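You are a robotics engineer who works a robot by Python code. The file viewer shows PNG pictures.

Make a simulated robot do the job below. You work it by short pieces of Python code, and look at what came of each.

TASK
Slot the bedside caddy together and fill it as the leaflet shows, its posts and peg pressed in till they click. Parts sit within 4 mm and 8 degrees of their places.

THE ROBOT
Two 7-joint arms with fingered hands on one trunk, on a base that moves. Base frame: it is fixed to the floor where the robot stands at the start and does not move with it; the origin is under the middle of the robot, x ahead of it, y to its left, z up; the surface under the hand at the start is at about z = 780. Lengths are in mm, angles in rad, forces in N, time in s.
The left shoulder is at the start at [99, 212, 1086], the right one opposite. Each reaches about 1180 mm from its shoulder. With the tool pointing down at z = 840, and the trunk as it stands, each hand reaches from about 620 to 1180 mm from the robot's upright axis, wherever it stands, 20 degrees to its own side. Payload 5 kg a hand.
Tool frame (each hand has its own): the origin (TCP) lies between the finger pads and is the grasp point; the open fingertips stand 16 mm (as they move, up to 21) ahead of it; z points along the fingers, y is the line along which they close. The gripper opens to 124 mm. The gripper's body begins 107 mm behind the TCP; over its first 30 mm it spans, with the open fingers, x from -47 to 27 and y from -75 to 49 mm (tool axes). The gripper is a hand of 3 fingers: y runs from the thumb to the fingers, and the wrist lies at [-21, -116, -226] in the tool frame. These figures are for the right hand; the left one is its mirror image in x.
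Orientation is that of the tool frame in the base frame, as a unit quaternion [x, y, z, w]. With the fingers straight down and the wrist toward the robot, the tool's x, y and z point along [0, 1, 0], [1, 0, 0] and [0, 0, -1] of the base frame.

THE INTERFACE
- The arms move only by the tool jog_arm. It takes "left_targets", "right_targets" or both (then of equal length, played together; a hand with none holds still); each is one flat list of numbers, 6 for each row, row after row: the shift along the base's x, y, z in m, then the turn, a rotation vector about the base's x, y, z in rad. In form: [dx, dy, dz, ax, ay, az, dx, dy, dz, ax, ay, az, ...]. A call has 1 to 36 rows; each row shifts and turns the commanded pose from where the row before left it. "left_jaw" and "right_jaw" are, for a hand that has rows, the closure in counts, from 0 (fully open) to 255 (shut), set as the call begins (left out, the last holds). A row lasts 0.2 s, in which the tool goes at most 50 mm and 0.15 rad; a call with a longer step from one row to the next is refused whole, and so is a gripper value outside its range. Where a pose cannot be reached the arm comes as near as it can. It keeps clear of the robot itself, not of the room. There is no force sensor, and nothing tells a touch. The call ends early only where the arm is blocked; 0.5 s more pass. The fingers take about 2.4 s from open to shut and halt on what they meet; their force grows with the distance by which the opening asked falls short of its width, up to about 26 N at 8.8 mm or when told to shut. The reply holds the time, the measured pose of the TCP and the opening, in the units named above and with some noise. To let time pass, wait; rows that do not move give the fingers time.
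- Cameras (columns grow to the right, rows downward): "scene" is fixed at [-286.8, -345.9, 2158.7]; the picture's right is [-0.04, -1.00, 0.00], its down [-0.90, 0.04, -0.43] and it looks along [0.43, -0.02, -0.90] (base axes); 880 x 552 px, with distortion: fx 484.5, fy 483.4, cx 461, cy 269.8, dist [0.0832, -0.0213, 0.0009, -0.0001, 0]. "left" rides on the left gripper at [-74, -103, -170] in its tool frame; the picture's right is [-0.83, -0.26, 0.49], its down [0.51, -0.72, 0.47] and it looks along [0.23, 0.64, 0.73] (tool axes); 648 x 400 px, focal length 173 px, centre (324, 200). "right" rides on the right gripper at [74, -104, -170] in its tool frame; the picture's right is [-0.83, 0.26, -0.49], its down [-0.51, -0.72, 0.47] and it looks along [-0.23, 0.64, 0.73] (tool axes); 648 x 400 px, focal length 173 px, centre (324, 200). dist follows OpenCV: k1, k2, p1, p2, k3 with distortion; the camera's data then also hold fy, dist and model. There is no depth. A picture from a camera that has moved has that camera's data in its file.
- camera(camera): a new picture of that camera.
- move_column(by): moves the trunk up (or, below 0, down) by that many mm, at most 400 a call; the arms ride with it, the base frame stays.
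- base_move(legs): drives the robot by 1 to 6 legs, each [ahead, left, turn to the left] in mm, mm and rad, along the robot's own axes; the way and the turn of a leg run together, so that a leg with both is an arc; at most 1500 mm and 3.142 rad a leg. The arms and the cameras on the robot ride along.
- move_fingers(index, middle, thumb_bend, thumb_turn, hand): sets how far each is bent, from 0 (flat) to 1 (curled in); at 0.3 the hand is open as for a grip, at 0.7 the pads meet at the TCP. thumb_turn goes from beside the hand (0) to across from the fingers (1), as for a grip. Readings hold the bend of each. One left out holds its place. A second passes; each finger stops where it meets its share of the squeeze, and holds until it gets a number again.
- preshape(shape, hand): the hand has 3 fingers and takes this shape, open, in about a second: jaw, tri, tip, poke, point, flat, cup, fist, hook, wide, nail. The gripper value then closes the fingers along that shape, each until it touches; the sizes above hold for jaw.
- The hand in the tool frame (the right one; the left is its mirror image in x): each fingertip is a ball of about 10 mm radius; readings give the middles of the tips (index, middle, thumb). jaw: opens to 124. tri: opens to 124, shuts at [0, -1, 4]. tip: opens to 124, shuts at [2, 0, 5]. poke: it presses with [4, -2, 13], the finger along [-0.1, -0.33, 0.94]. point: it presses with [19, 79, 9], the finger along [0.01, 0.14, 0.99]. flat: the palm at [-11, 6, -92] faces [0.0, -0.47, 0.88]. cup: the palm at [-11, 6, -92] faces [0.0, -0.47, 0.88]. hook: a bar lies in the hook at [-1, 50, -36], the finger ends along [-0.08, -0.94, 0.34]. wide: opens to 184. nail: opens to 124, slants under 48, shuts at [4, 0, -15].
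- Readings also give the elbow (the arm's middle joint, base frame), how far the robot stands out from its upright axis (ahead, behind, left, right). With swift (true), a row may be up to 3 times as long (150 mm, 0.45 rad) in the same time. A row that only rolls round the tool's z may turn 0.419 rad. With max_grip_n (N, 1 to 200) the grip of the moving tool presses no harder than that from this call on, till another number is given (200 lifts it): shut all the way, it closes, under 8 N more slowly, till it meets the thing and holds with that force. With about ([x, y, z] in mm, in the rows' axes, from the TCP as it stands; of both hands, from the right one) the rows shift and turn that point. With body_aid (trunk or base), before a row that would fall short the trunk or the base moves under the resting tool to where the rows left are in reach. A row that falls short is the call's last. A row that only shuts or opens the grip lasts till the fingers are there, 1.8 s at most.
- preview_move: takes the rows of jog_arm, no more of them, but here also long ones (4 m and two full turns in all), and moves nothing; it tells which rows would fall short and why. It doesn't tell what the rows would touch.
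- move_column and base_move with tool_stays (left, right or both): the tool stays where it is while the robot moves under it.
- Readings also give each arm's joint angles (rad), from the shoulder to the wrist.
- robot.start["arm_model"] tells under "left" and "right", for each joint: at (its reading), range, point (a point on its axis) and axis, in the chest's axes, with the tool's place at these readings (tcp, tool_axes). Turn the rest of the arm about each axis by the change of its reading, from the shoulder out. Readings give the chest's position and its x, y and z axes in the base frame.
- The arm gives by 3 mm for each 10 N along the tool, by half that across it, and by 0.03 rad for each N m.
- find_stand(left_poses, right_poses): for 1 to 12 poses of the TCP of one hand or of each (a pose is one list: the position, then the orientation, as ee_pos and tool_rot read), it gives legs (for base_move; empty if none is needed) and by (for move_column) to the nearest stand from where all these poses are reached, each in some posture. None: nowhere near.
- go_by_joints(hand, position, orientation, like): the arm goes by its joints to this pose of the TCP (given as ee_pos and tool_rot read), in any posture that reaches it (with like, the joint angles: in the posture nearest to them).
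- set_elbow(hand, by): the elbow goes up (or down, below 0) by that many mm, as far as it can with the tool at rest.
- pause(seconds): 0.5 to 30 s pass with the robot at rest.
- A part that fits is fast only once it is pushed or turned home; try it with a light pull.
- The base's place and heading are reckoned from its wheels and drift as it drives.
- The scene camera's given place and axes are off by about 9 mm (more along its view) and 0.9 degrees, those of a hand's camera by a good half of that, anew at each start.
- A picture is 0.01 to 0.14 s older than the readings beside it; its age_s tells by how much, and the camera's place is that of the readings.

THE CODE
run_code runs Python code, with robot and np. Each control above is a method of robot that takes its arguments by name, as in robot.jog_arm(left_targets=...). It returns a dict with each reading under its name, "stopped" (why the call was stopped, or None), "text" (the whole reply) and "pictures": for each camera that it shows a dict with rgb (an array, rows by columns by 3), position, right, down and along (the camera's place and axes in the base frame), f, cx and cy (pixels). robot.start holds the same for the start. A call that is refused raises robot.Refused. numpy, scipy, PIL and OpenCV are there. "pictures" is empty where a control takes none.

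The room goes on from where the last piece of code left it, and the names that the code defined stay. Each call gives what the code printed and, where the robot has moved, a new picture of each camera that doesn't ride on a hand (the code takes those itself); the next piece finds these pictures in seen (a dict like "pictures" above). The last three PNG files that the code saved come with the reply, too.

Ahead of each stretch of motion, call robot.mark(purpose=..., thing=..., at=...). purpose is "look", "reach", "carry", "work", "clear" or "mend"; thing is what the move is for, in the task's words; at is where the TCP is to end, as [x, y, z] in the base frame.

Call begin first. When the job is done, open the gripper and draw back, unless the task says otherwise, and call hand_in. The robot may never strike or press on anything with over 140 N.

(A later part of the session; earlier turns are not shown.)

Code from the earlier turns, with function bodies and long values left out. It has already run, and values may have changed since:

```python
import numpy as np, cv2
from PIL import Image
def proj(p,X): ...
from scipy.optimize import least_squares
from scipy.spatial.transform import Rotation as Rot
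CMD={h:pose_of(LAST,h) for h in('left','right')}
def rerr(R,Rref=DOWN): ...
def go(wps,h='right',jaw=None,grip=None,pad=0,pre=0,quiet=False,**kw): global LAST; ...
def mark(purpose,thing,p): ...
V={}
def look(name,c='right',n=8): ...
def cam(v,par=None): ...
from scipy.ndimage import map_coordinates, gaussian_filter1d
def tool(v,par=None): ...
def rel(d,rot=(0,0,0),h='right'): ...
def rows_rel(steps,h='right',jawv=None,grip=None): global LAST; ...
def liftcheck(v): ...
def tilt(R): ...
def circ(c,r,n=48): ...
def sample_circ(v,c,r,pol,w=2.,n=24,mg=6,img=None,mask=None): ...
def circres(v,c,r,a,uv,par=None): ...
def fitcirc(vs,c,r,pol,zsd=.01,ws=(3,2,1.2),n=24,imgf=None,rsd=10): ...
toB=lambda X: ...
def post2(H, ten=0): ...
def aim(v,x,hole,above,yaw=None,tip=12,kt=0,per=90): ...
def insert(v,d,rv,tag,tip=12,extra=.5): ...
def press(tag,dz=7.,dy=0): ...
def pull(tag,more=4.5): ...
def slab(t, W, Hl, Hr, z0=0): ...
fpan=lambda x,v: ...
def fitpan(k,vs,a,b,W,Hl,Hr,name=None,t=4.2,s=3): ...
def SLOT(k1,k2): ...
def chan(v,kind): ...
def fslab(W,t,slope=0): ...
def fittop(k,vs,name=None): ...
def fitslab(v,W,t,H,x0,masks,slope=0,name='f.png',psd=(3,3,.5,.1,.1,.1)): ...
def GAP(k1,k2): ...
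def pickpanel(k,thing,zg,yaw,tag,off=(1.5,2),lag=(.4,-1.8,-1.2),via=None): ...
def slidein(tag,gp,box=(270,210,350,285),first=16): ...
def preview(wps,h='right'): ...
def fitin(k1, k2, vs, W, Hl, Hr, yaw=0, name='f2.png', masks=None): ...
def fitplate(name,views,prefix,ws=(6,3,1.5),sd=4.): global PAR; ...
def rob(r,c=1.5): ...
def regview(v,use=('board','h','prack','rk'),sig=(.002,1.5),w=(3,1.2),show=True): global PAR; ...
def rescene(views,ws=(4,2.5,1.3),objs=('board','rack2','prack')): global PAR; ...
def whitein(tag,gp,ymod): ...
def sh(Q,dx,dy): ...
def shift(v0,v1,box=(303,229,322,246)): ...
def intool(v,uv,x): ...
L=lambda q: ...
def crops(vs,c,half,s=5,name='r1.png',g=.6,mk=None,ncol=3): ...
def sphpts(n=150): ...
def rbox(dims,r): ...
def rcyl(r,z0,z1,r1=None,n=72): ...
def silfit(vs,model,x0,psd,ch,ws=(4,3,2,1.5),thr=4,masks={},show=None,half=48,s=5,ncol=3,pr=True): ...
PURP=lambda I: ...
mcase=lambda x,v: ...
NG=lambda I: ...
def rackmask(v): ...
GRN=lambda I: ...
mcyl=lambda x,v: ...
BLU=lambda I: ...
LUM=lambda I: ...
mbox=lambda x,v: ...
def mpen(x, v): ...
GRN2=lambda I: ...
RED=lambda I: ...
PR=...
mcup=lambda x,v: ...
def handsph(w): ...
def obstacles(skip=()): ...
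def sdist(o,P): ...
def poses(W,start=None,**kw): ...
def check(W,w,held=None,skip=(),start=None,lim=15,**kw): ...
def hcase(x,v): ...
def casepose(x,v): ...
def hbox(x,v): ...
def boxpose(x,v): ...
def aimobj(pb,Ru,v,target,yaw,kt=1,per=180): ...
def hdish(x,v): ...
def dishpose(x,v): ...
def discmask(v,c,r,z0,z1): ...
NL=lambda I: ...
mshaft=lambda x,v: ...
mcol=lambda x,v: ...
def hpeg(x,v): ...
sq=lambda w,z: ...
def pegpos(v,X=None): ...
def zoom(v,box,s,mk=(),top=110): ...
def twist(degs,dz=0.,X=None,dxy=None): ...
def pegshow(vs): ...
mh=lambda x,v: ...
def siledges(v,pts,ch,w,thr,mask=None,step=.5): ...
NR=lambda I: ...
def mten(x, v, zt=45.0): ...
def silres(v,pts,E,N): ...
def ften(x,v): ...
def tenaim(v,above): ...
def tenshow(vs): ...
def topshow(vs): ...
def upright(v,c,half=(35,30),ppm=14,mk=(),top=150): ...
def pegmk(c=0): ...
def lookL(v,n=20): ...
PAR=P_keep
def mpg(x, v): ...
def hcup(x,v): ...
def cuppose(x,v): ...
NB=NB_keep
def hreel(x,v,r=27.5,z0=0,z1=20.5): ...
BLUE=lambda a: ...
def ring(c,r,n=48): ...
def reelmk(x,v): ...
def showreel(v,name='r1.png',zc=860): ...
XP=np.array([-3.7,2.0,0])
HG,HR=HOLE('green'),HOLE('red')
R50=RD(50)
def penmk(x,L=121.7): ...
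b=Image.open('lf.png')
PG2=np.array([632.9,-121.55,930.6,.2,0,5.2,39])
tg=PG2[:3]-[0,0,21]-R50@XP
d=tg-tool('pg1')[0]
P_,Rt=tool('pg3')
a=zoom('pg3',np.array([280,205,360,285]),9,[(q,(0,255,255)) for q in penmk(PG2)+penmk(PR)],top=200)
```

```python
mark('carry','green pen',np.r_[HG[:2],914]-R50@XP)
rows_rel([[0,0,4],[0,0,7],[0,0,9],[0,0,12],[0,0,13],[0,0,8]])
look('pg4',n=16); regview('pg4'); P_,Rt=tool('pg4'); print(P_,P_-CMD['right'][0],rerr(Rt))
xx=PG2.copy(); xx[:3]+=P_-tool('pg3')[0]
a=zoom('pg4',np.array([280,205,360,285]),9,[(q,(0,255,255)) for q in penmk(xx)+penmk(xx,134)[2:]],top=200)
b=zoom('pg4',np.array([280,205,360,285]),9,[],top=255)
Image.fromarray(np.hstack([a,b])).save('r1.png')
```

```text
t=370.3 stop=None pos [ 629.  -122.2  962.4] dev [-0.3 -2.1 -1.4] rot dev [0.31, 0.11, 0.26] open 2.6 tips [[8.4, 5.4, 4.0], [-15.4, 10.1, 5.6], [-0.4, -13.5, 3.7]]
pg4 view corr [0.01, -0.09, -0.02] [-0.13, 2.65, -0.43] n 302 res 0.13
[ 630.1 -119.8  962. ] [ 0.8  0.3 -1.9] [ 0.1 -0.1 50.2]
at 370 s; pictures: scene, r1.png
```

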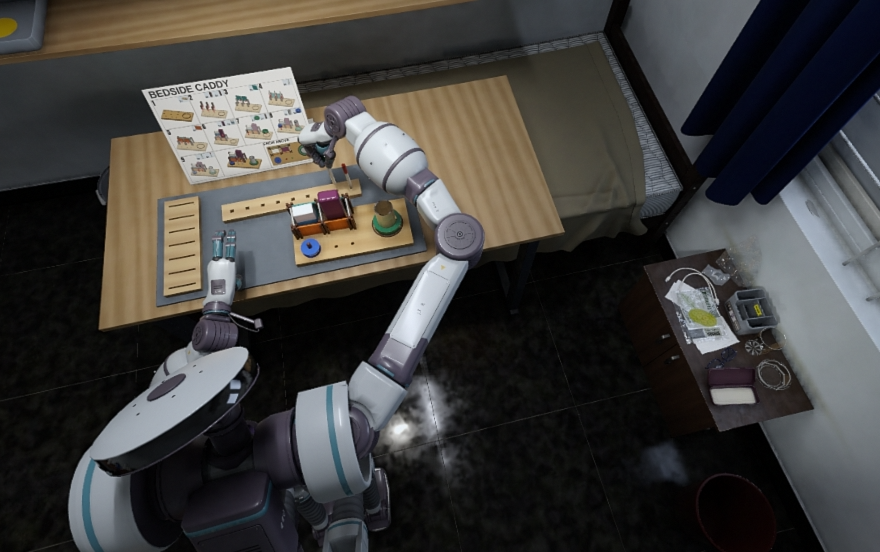

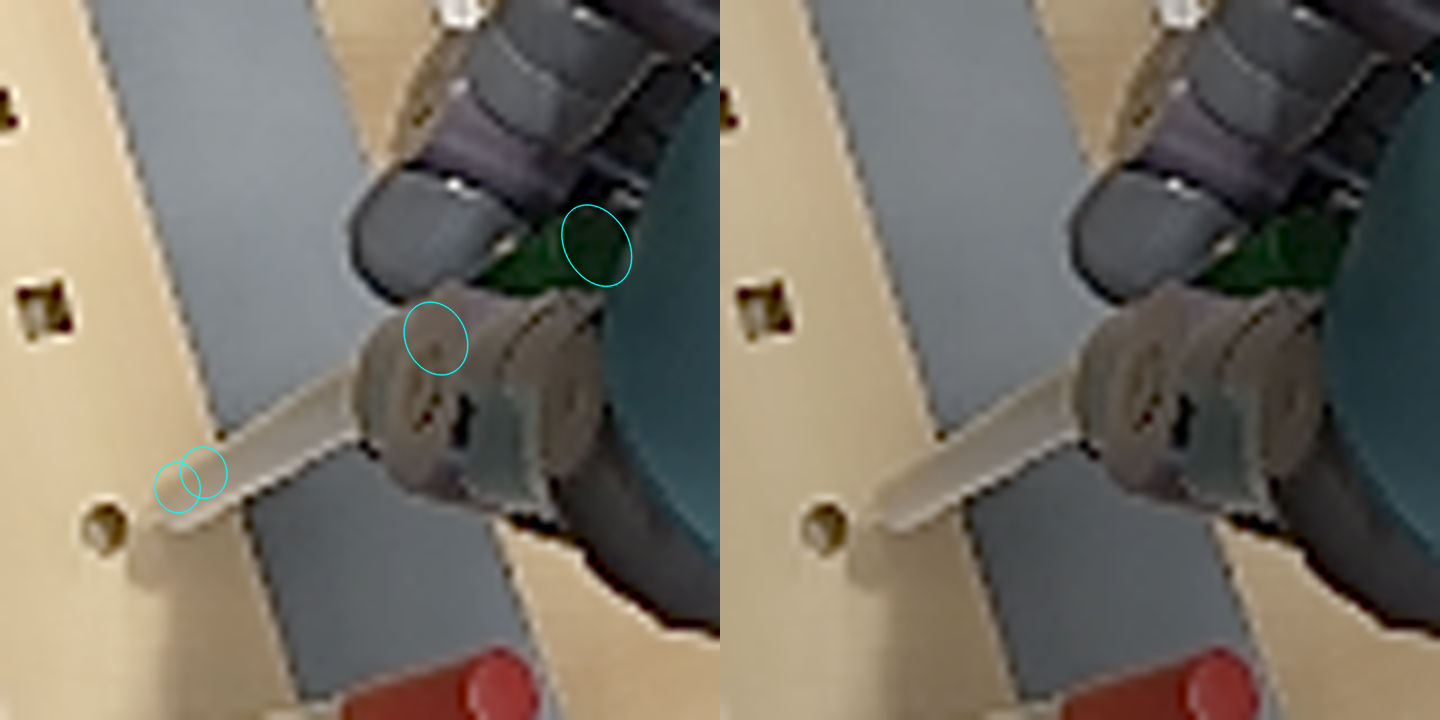

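```python
ph=np.r_[HG[:2],952]-R50@np.array([-5,-2,0])
p0=CMD['right'][0].copy()
W=[(p0+[-8,0,90],R50),(np.array([585,-124,1108.]),R50),(np.array([455,-135,1108.]),R50),(np.r_[ph[:2],1055],R50),(ph,R50)]
held=np.array([[-5,-1.5,z,5.5] for z in range(-20,116,8)],float)
check(W,6,held=held,skip=('green',),lim=30,blend=45); preview(W)
```

```text
13 rows {('hand', 'case'): (26.3, 12.8, 8), ('held', 'case'): (29.6, 7.0, 16), ('held', 'board'): (25.0, 12.8, 16)}
every row is in reach
right fingertips at the last pose, as now bent (base frame): [[436.0, -43.0, 946.0], [458.0, -50.0, 945.0], [434.0, -63.0, 947.0]]
at 370 s; pictures: scene
```

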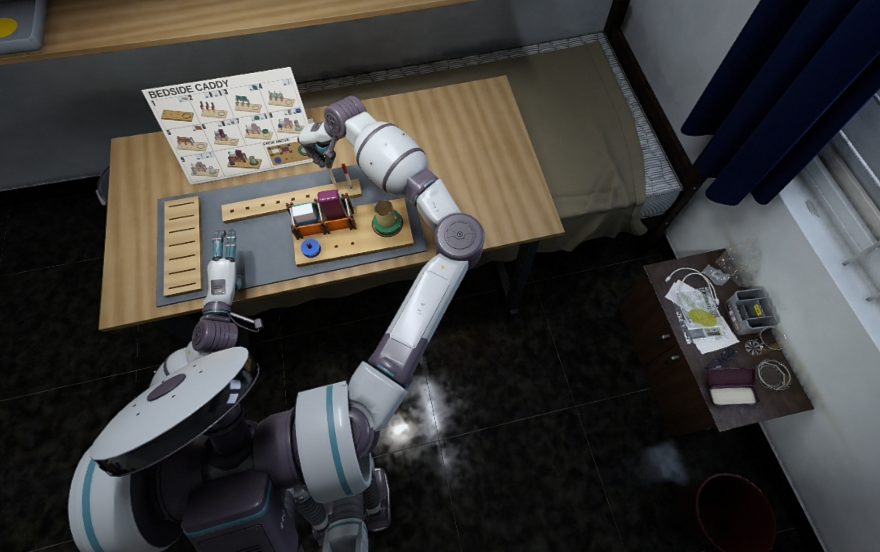

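```python
go(W,blend=45,pad=2,vmax=36,acc=12)
def state2(v):
    look(v,n=16); regview(v,use=('board','h'),show=False); P_,Rt=tool(v); print(v,'tool',P_.round(2).tolist(),'lag',(P_-CMD['right'][0]).round(2).tolist(),'rot',rerr(Rt))
    lookL('L'+v); PAR['n_L'+v]=PAR['n_Lu3'].copy()
state2('pg5')
def showpen(v,Hh,mk=(),name='r1.png',zc=880,top=170,half=(30,80),ppm=6):
    mm=[(ring(Hh,5.4),(255,255,0)),(np.array([Hh,Hh+[0,0,150]]),(255,255,0))]+[(q,(0,255,255)) for q in mk]
    a=zoom(v,np.array([280,215,344,279]),15,mm[:1]+mm[2:],top=255)
    b=upright('L'+v,np.r_[Hh[:2],zc],half,ppm,mm,top=top); c=upright('L'+v,np.r_[Hh[:2],830],(15,30),16,mm[:1]+mm[2:],top=top)
    Image.fromarray(np.hstack([a,b,c])).save(name)
showpen('pg5',HG,zc=890)
```

```text
t=374.0 stop=None pos [ 421.4 -137.   951.6] dev [-0.3 -1.7 -0.4] rot dev [0.31, 0.11, 0.26] open 0.4 tips [[7.1, 4.3, 3.8], [-16.1, 9.0, 3.9], [0.8, -11.6, 3.2]]
pg5 tool [422.3, -134.21, 949.32] lag [0.65, 1.06, -2.68] rot [ 0.2 -0.1 50.1]
at 374 s; pictures: scene, r1.png
```

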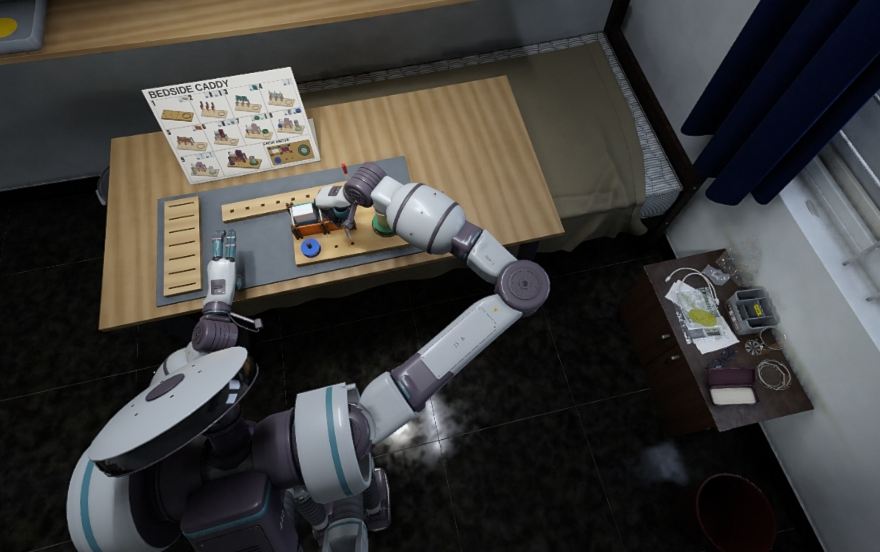

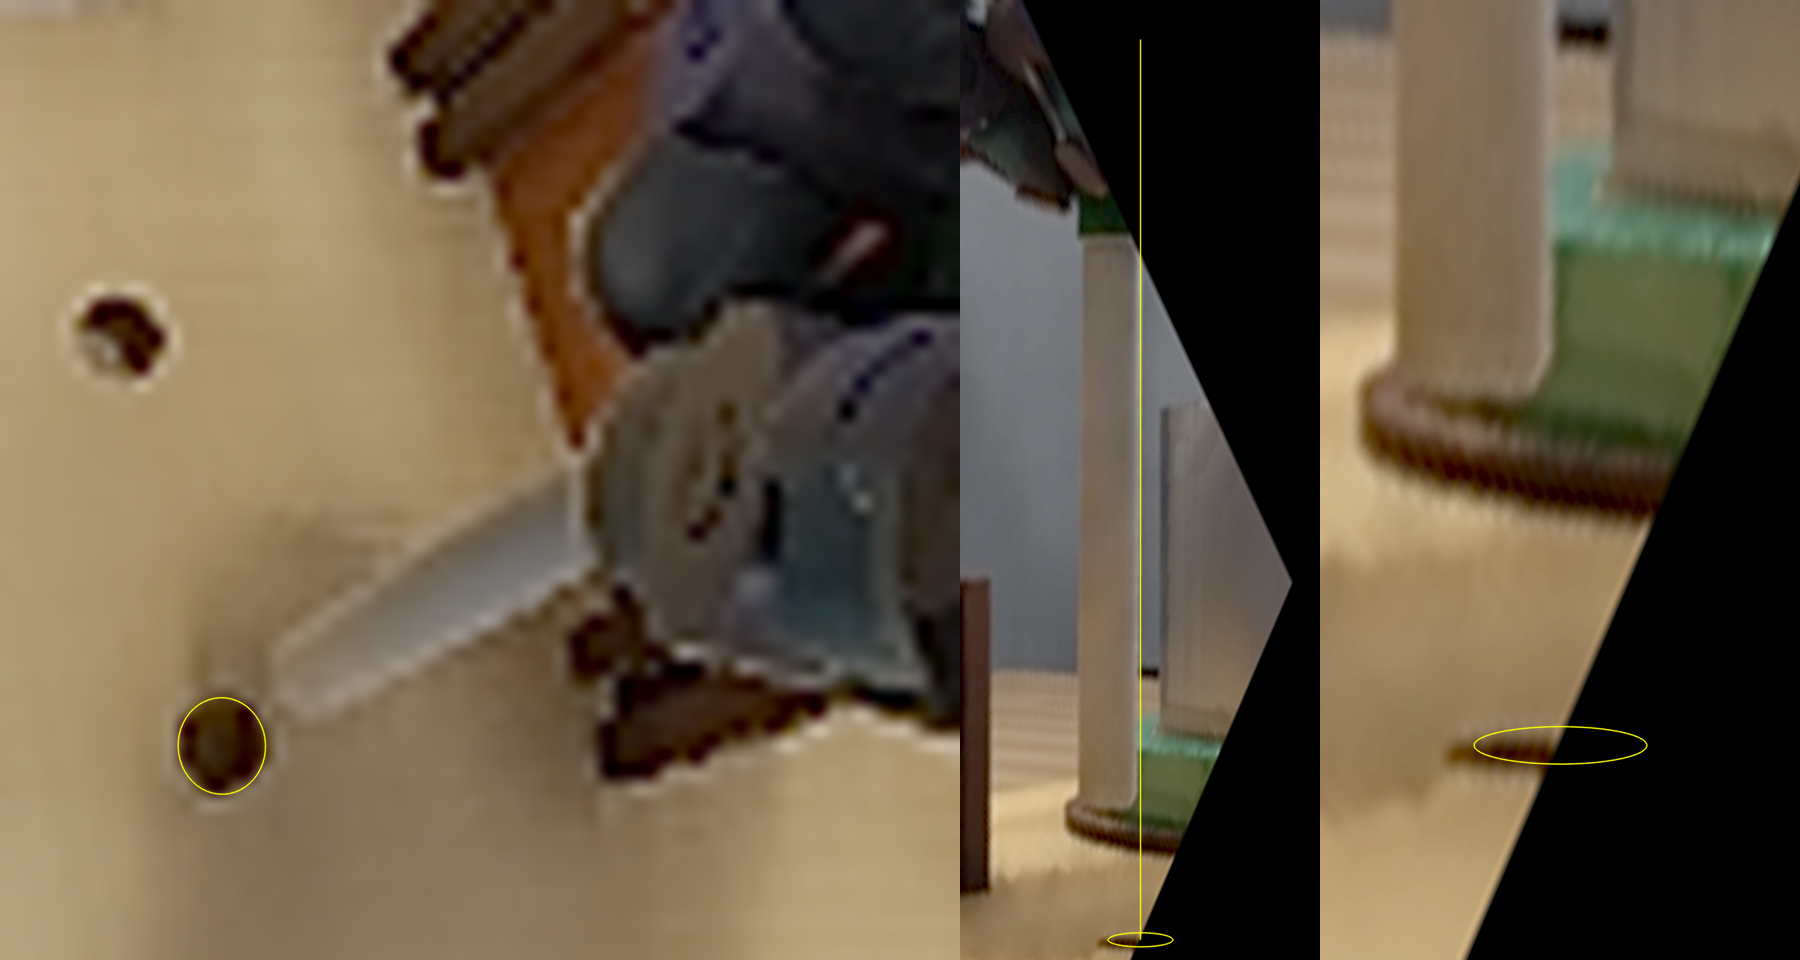

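```python
def regL(v):
    global NB
    nb=NB.copy(); NB=PAR['n_Lu3'].copy()
    try: regview(v,use=('board','h'),sig=(.003,2.5))
    finally: NB=nb
print(PAR['n_Lu3']); regL('Lpg5')
def mtip(x,v,L=90,r=4.8): # tip centre a,b,z ; lean a,b (deg; top toward +)
    Q=Rot.from_rotvec(np.radians([-x[4],x[3],0])).as_matrix()
    return np.vstack([ring([0,0,0],r-1,24),ring([0,0,1.5],r,24),ring([0,0,L],r,24)])@Q.T+x[:3]
def tipmk(x,r=4.8):
    Q=Rot.from_rotvec(np.radians([-x[4],x[3],0])).as_matrix()
    return [ring([0,0,z],rr)@Q.T+x[:3] for z,rr in((0,r),(95,r))]
GREY=lambda a:a[...,2]-a[...,0]
P_,Rt=tool('pg5')
x0=np.array([426.5,-136,835.5,0,0])
# masks: thumb region in the right view
mR=np.zeros((400,648),np.uint8); mR[:,317:]=1
xt=silfit(['pg5'],mtip,x0,[3,3,.2,3,3],GREY,ws=(3,2,1.5),thr=2,masks={'pg5':mR},show='r2.png',half=32,s=12)
showpen('pg5',HG,tipmk(xt),zc=890)
```

```text
[-0.  -0.   0.   3.2  1.6  1.1]
Lpg5 view corr [-0.05, 0.09, -0.02] [0.91, 3.14, 2.8] n 74 res 0.08
fit [434.827, -136.198, 835.519, -2.467, 0.274] sd [0.24, 0.13, 0.2, 2.23, 0.57] [('pg5', 79, 0.18)]
at 374 s; pictures: r2.png, r1.png
```

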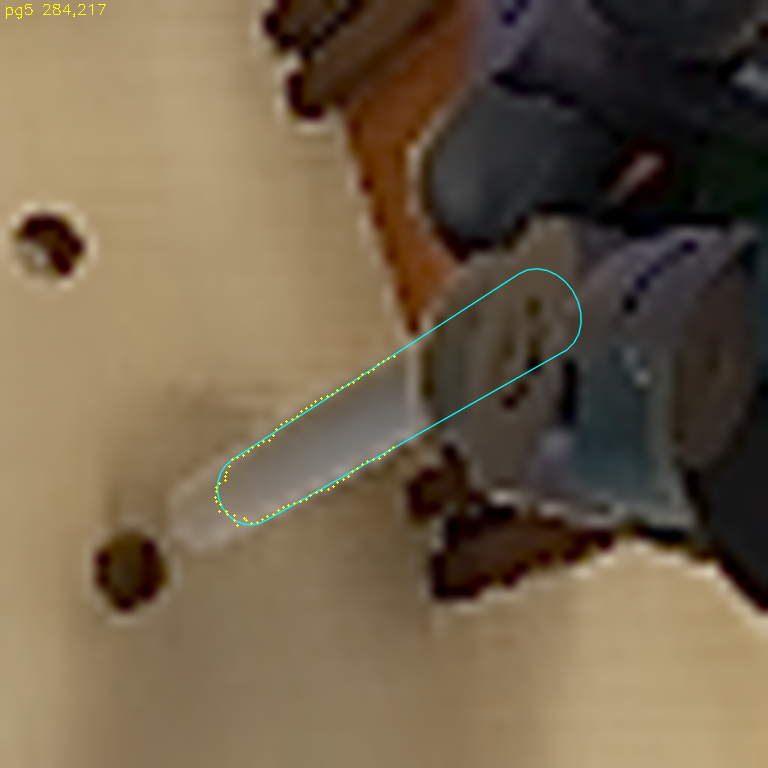

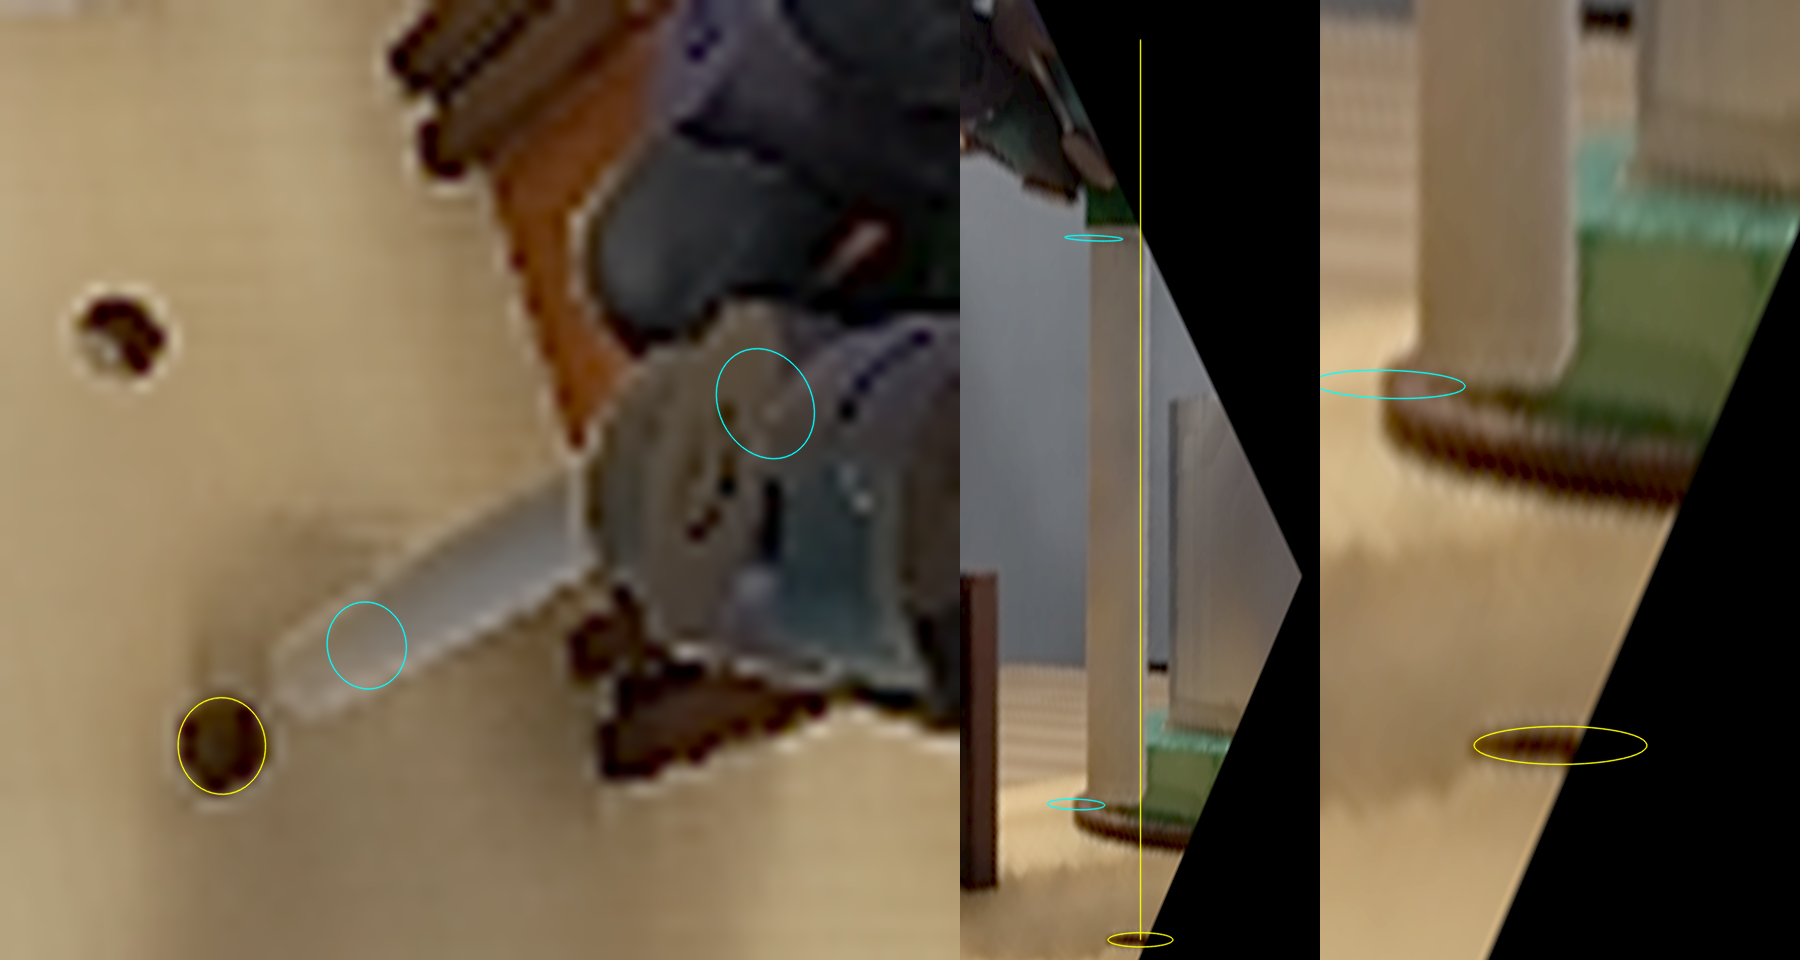

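```python
def leftedges(v,Hh,zs,guess,r=4.8):
    p=cam('L'+v); f=Hh-p['position']; f[2]=0; f/=np.linalg.norm(f); rgt=np.array([f[1],-f[0],0]); out=[]
    I=V['L'+v]['rgb'].astype(float); s=np.arange(-16,16,.1)
    for z in zs:
        pr=0
        for dz in(-1.5,-.5,.5,1.5):
            uv=proj(p,np.r_[Hh[:2],z+dz]+s[:,None]*rgt); pr=pr+np.stack([map_coordinates(I[...,c],[uv[:,1],uv[:,0]],order=1) for c in range(3)],1)/4
        g=np.linalg.norm(gaussian_filter1d(pr,3,axis=0,order=1),axis=1); e=[]
        for sg in(-1,1):
            m=abs(s-guess-sg*r)<1.6; j=np.argmax(g*m); e.append(s[j])
        out.append((z,e[0],e[1]))
    return np.array(out),rgt
def fitpen(v,Hh,ztip,guess,zs,x0=None,tipmask=303,both=True):
    E,rgt=leftedges(v,Hh,zs,guess); print(E.round(1).tolist())
    c=(E[:,1]+E[:,2])/2 if both else E[:,1]+4.8; k=np.polyfit(E[:,0]-ztip,c,1); print('left offset at tip %.2f lean %.2f deg'%(k[1],np.degrees(k[0])),'width',np.median(E[:,2]-E[:,1]).round(2))
    m=mR.copy(); m[:,:tipmask]=1
    x=np.r_[Hh[:2]+rgt[:2]*k[1],ztip,0,0] if x0 is None else np.array(x0,float); pl=cam('L'+v)['position']; P_,Rt=tool(v); gp=P_+Rt@np.array([-5.5,0,3.])
    def lat(q): f=np.cross(rgt,[0,0,1.]); f*=np.sign(f@(Hh-pl)); D=q-pl; return (pl+D*((Hh-pl)@f)/(D@f)-Hh)@rgt
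    ax=lambda y,z:np.r_[y[:2]+np.tan(np.radians(y[3:5]))*(z-y[2]),z]
    for w in(3,2,1.5):
        D=siledges(v,mtip(x,v),GREY,w,2,m)
        ff=lambda y:np.r_[silres(v,mtip(y,v),*D)/.6,[(lat(ax(y,z))-np.polyval(k,z-ztip))/.15 for z in(E[0,0],E[-1,0])],(y[2]-ztip)/.1,(ax(y,gp[2])-gp)[:2]/1.]
        x=least_squares(ff,x,loss='soft_l1').x
    print('pen',x.round(2).tolist(),'tip-hole',(x[:3]-Hh).round(2).tolist(),'at grip in tool',(Rt.T@(ax(x,gp[2])-P_)).round(2).tolist(),'tip in tool',(Rt.T@(x[:3]-P_)).round(2).tolist(),len(D[0]))
    return x
xt=fitpen('pg5',HG,836.6,-3.8,np.arange(841,926,8.))
showpen('pg5',HG,tipmk(xt),zc=890)
```

```text
[[841.0, -8.9, 1.0], [849.0, -8.9, 0.3], [857.0, -8.8, 1.2], [865.0, -9.1, 1.2], [873.0, -9.0, 1.2], [881.0, -8.6, 1.3], [889.0, -8.4, 1.4], [897.0, -8.4, 1.4], [905.0, -8.4, 1.5], [913.0, -8.4, 1.6], [921.0, -8.4, 0.5]]
left offset at tip -4.06 lean 0.39 deg width 9.9
pen [427.29, -137.37, 836.6, -0.54, 0.07] tip-hole [3.1, 2.64, 23.14] at grip in tool [-4.99, 0.2, 3.0] tip in tool [-6.02, 0.38, 112.71] 66
at 374 s; pictures: r1.png
```

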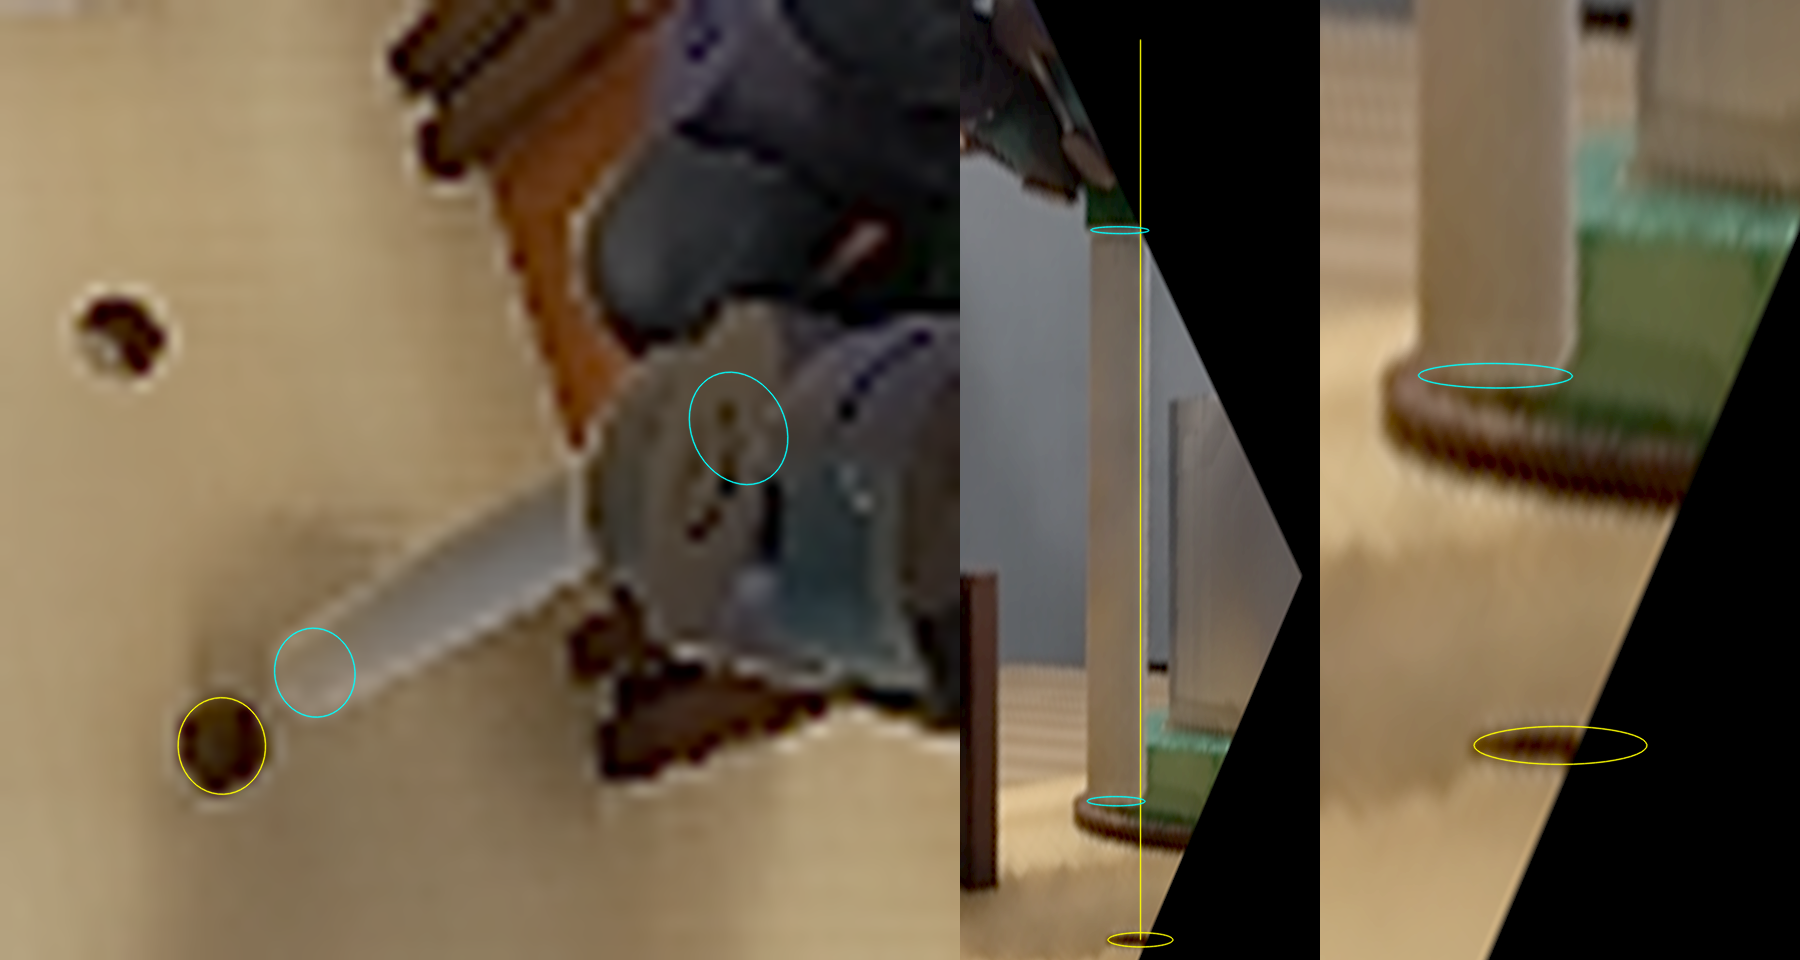

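```python
go([rel([-3.1,-2.5,-11]),rel([-3.1,-2.5,-19.5])],pad=1,vend=6)
state2('pg6'); regL('Lpg6')
zt=tool('pg6')[0][2]-112.7
xt=fitpen('pg6',HG,zt,0,np.arange(835,905,8.),x0=np.r_[HG[:2],zt,-.5,0])
showpen('pg6',HG,tipmk(xt),zc=880)
```

```text
t=375.0 stop=None pos [ 418.5 -139.8  931.1] dev [-0.  -2.1 -1.4] rot dev [0.31, 0.11, 0.26] open 0.2 tips [[7.1, 4.3, 3.8], [-14.8, 9.1, 5.2], [0.8, -11.6, 3.2]]
pg6 tool [419.57, -137.47, 929.86] lag [1.02, 0.29, -2.64] rot [ 0.3 -0.2 50.2]
Lpg6 view corr [-0.09, 0.14, -0.05] [1.1, 3.27, 2.79] n 75 res 0.09
[[835.0, -5.2, 5.1], [843.0, -6.3, 5.1], [851.0, -4.7, 5.3], [859.0, -4.9, 5.2], [867.0, -5.0, 5.3], [875.0, -5.0, 5.3], [883.0, -4.4, 5.3], [891.0, -4.4, 5.4], [899.0, -4.5, 5.4]]
left offset at tip -0.41 lean 0.67 deg width 10.1
pen [425.39, -140.92, 817.16, -1.06, 0.31] tip-hole [1.2, -0.91, 3.69] at grip in tool [-4.75, 0.22, 3.0] tip in tool [-6.98, 0.56, 112.69] 60
at 375 s; pictures: scene, r1.png
```

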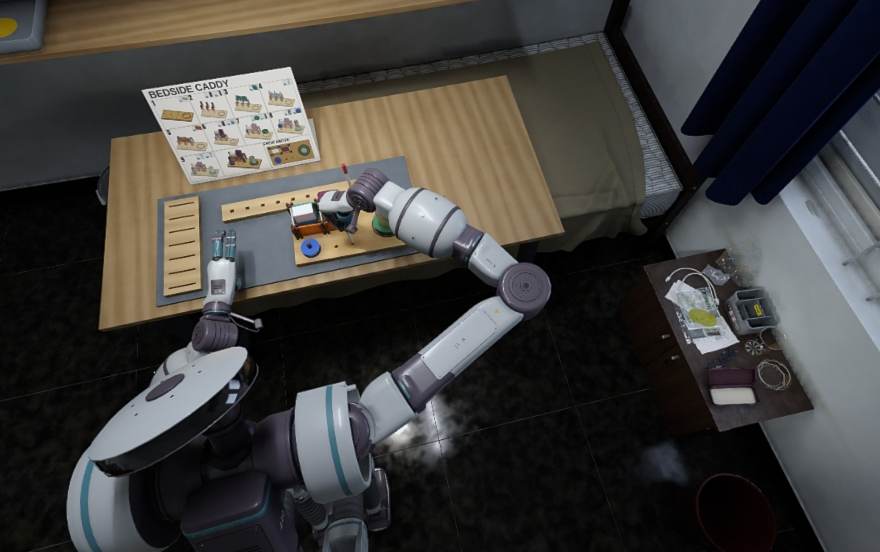

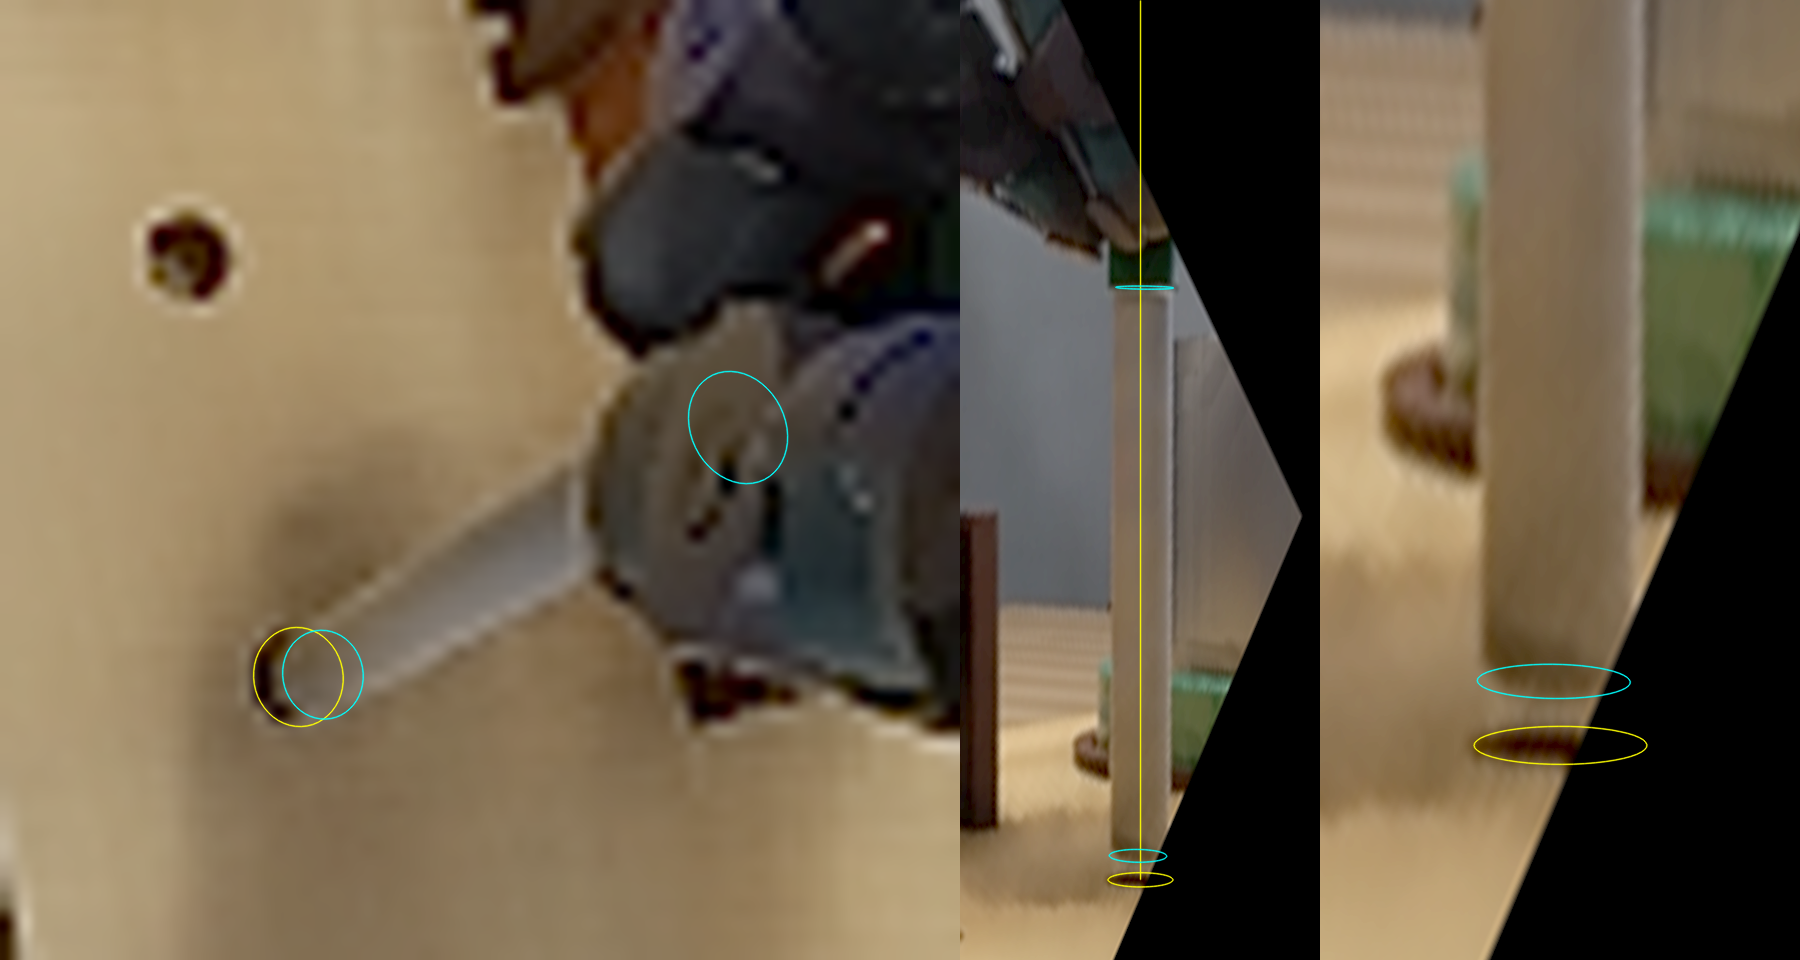

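```python
rows_rel([[-.5,.7,-1.5],[0,0,-2],[0,0,-2.5],[0,0,-3]])
state2('pg7'); regL('Lpg7')
zt=tool('pg7')[0][2]-112.7
xt=fitpen('pg7',HG,zt,0,np.array([827,833,851,859,867,875,883,891.]),x0=np.r_[HG[:2],zt,-.5,0],tipmask=306)
showpen('pg7',HG,tipmk(xt),zc=880)
```

```text
t=376.3 stop=None pos [ 418.6 -140.3  925.3] dev [ 0.6 -3.2  1.8] rot dev [0.26, 0.0, 0.26] open 0.2 tips [[8.2, 3.7, 4.3], [-15.5, 8.8, 4.3], [0.8, -11.6, 3.2]]
pg7 tool [419.43, -136.34, 923.96] lag [1.38, 0.73, 0.46] rot [ 0.2 -0.3 50.1]
Lpg7 view corr [-0.07, 0.12, -0.04] [1.12, 3.14, 2.73] n 77 res 0.11
[[827.0, -3.8, 6.4], [833.0, -4.3, 6.1], [851.0, -4.1, 5.8], [859.0, -4.6, 5.7], [867.0, -4.7, 5.5], [875.0, -4.9, 5.4], [883.0, -4.4, 5.3], [891.0, -4.7, 5.2]]
left offset at tip 1.36 lean -0.85 deg width 10.2
pen [424.31, -142.43, 811.26, -0.38, 1.93] tip-hole [0.12, -2.42, -2.2] at grip in tool [-4.74, 0.8, 3.01] tip in tool [-7.74, -2.23, 112.68] 55
at 376 s; pictures: scene, r1.png
```

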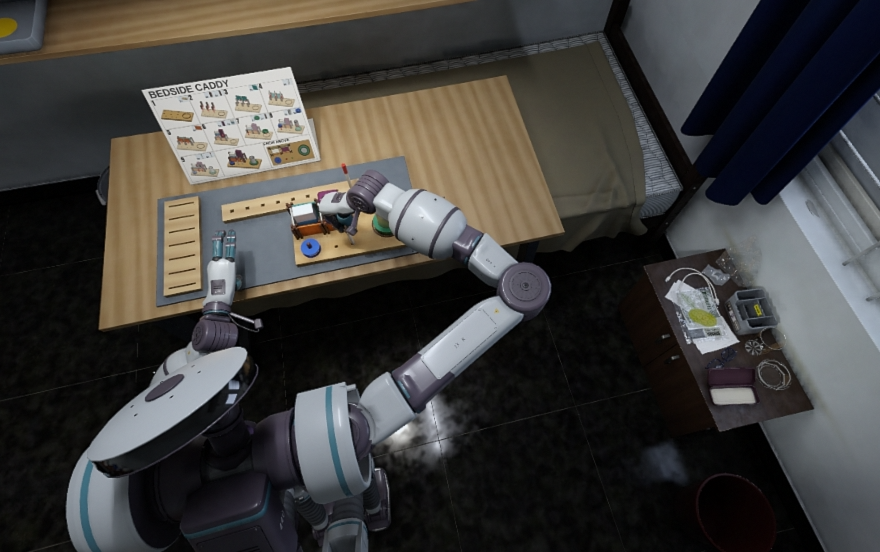

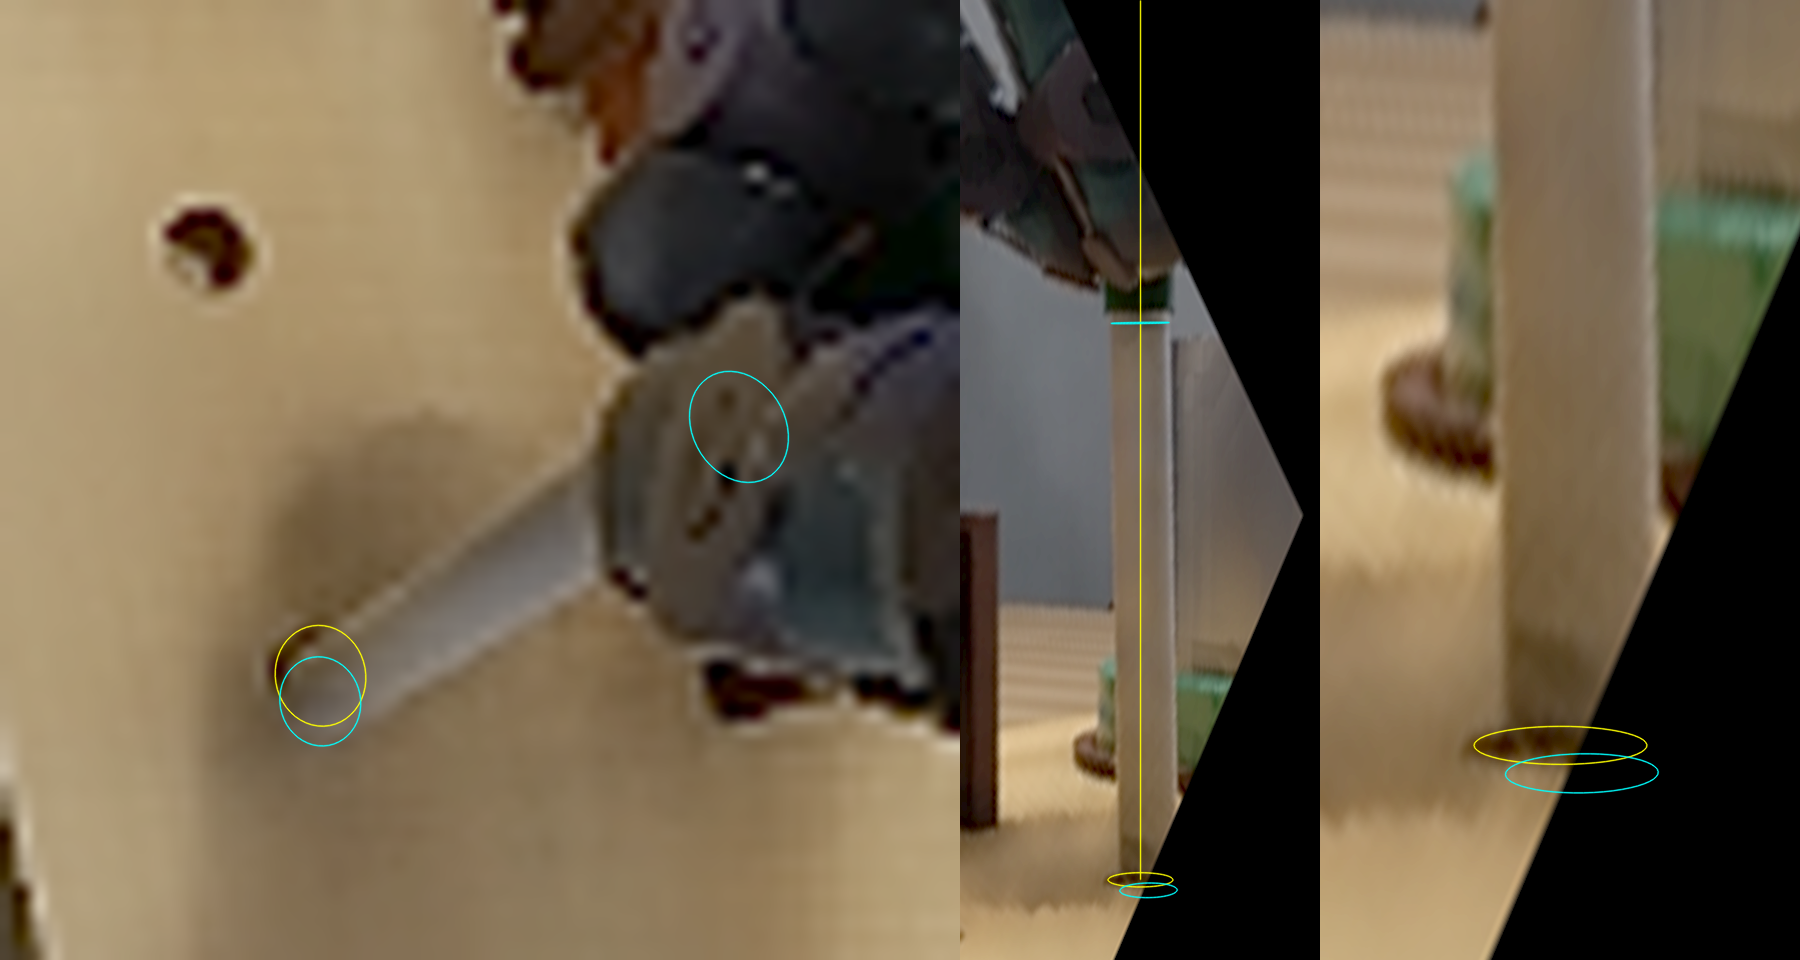

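```python
mark('mend','green pen',CMD['right'][0]+[0,1.5,-10])
rows_rel([[0,0,2.5],[0,.6,1.5],[0,1.0,.6],[0,0,0]])
state2('pg8'); regL('Lpg8')
zt=tool('pg8')[0][2]-110.6
xt=fitpen('pg8',HG,zt,.5,np.array([827,833,851,859,867,875,883,891.]),x0=np.r_[HG[:2],zt,-.5,0],tipmask=306)
showpen('pg8',HG,tipmk(xt),zc=880)
```

```text
t=377.1 stop=None pos [ 417.3 -138.   926.5] dev [-0.8 -2.5 -1.6] rot dev [0.31, 0.11, 0.26] open 0.1 tips [[9.5, 3.8, 5.2], [-15.5, 8.8, 4.3], [0.8, -11.6, 3.2]]
pg8 tool [419.4, -134.46, 925.2] lag [1.35, 1.01, -2.9] rot [ 0.2 -0.1 50.1]
Lpg8 view corr [-0.09, 0.12, -0.04] [1.15, 3.14, 2.72] n 75 res 0.09
[[827.0, -3.1, 6.7], [833.0, -3.7, 6.8], [851.0, -3.9, 6.2], [859.0, -4.4, 5.8], [867.0, -4.7, 5.6], [875.0, -5.0, 5.4], [883.0, -5.2, 5.1], [891.0, -5.2, 4.9]]
left offset at tip 2.17 lean -1.82 deg width 10.25
pen [420.93, -139.22, 814.6, 1.27, 1.32] tip-hole [-3.26, 0.79, 1.13] at grip in tool [-4.49, 0.75, 3.0] tip in tool [-4.41, -2.97, 110.59] 54
at 377 s; pictures: scene, r1.png
```

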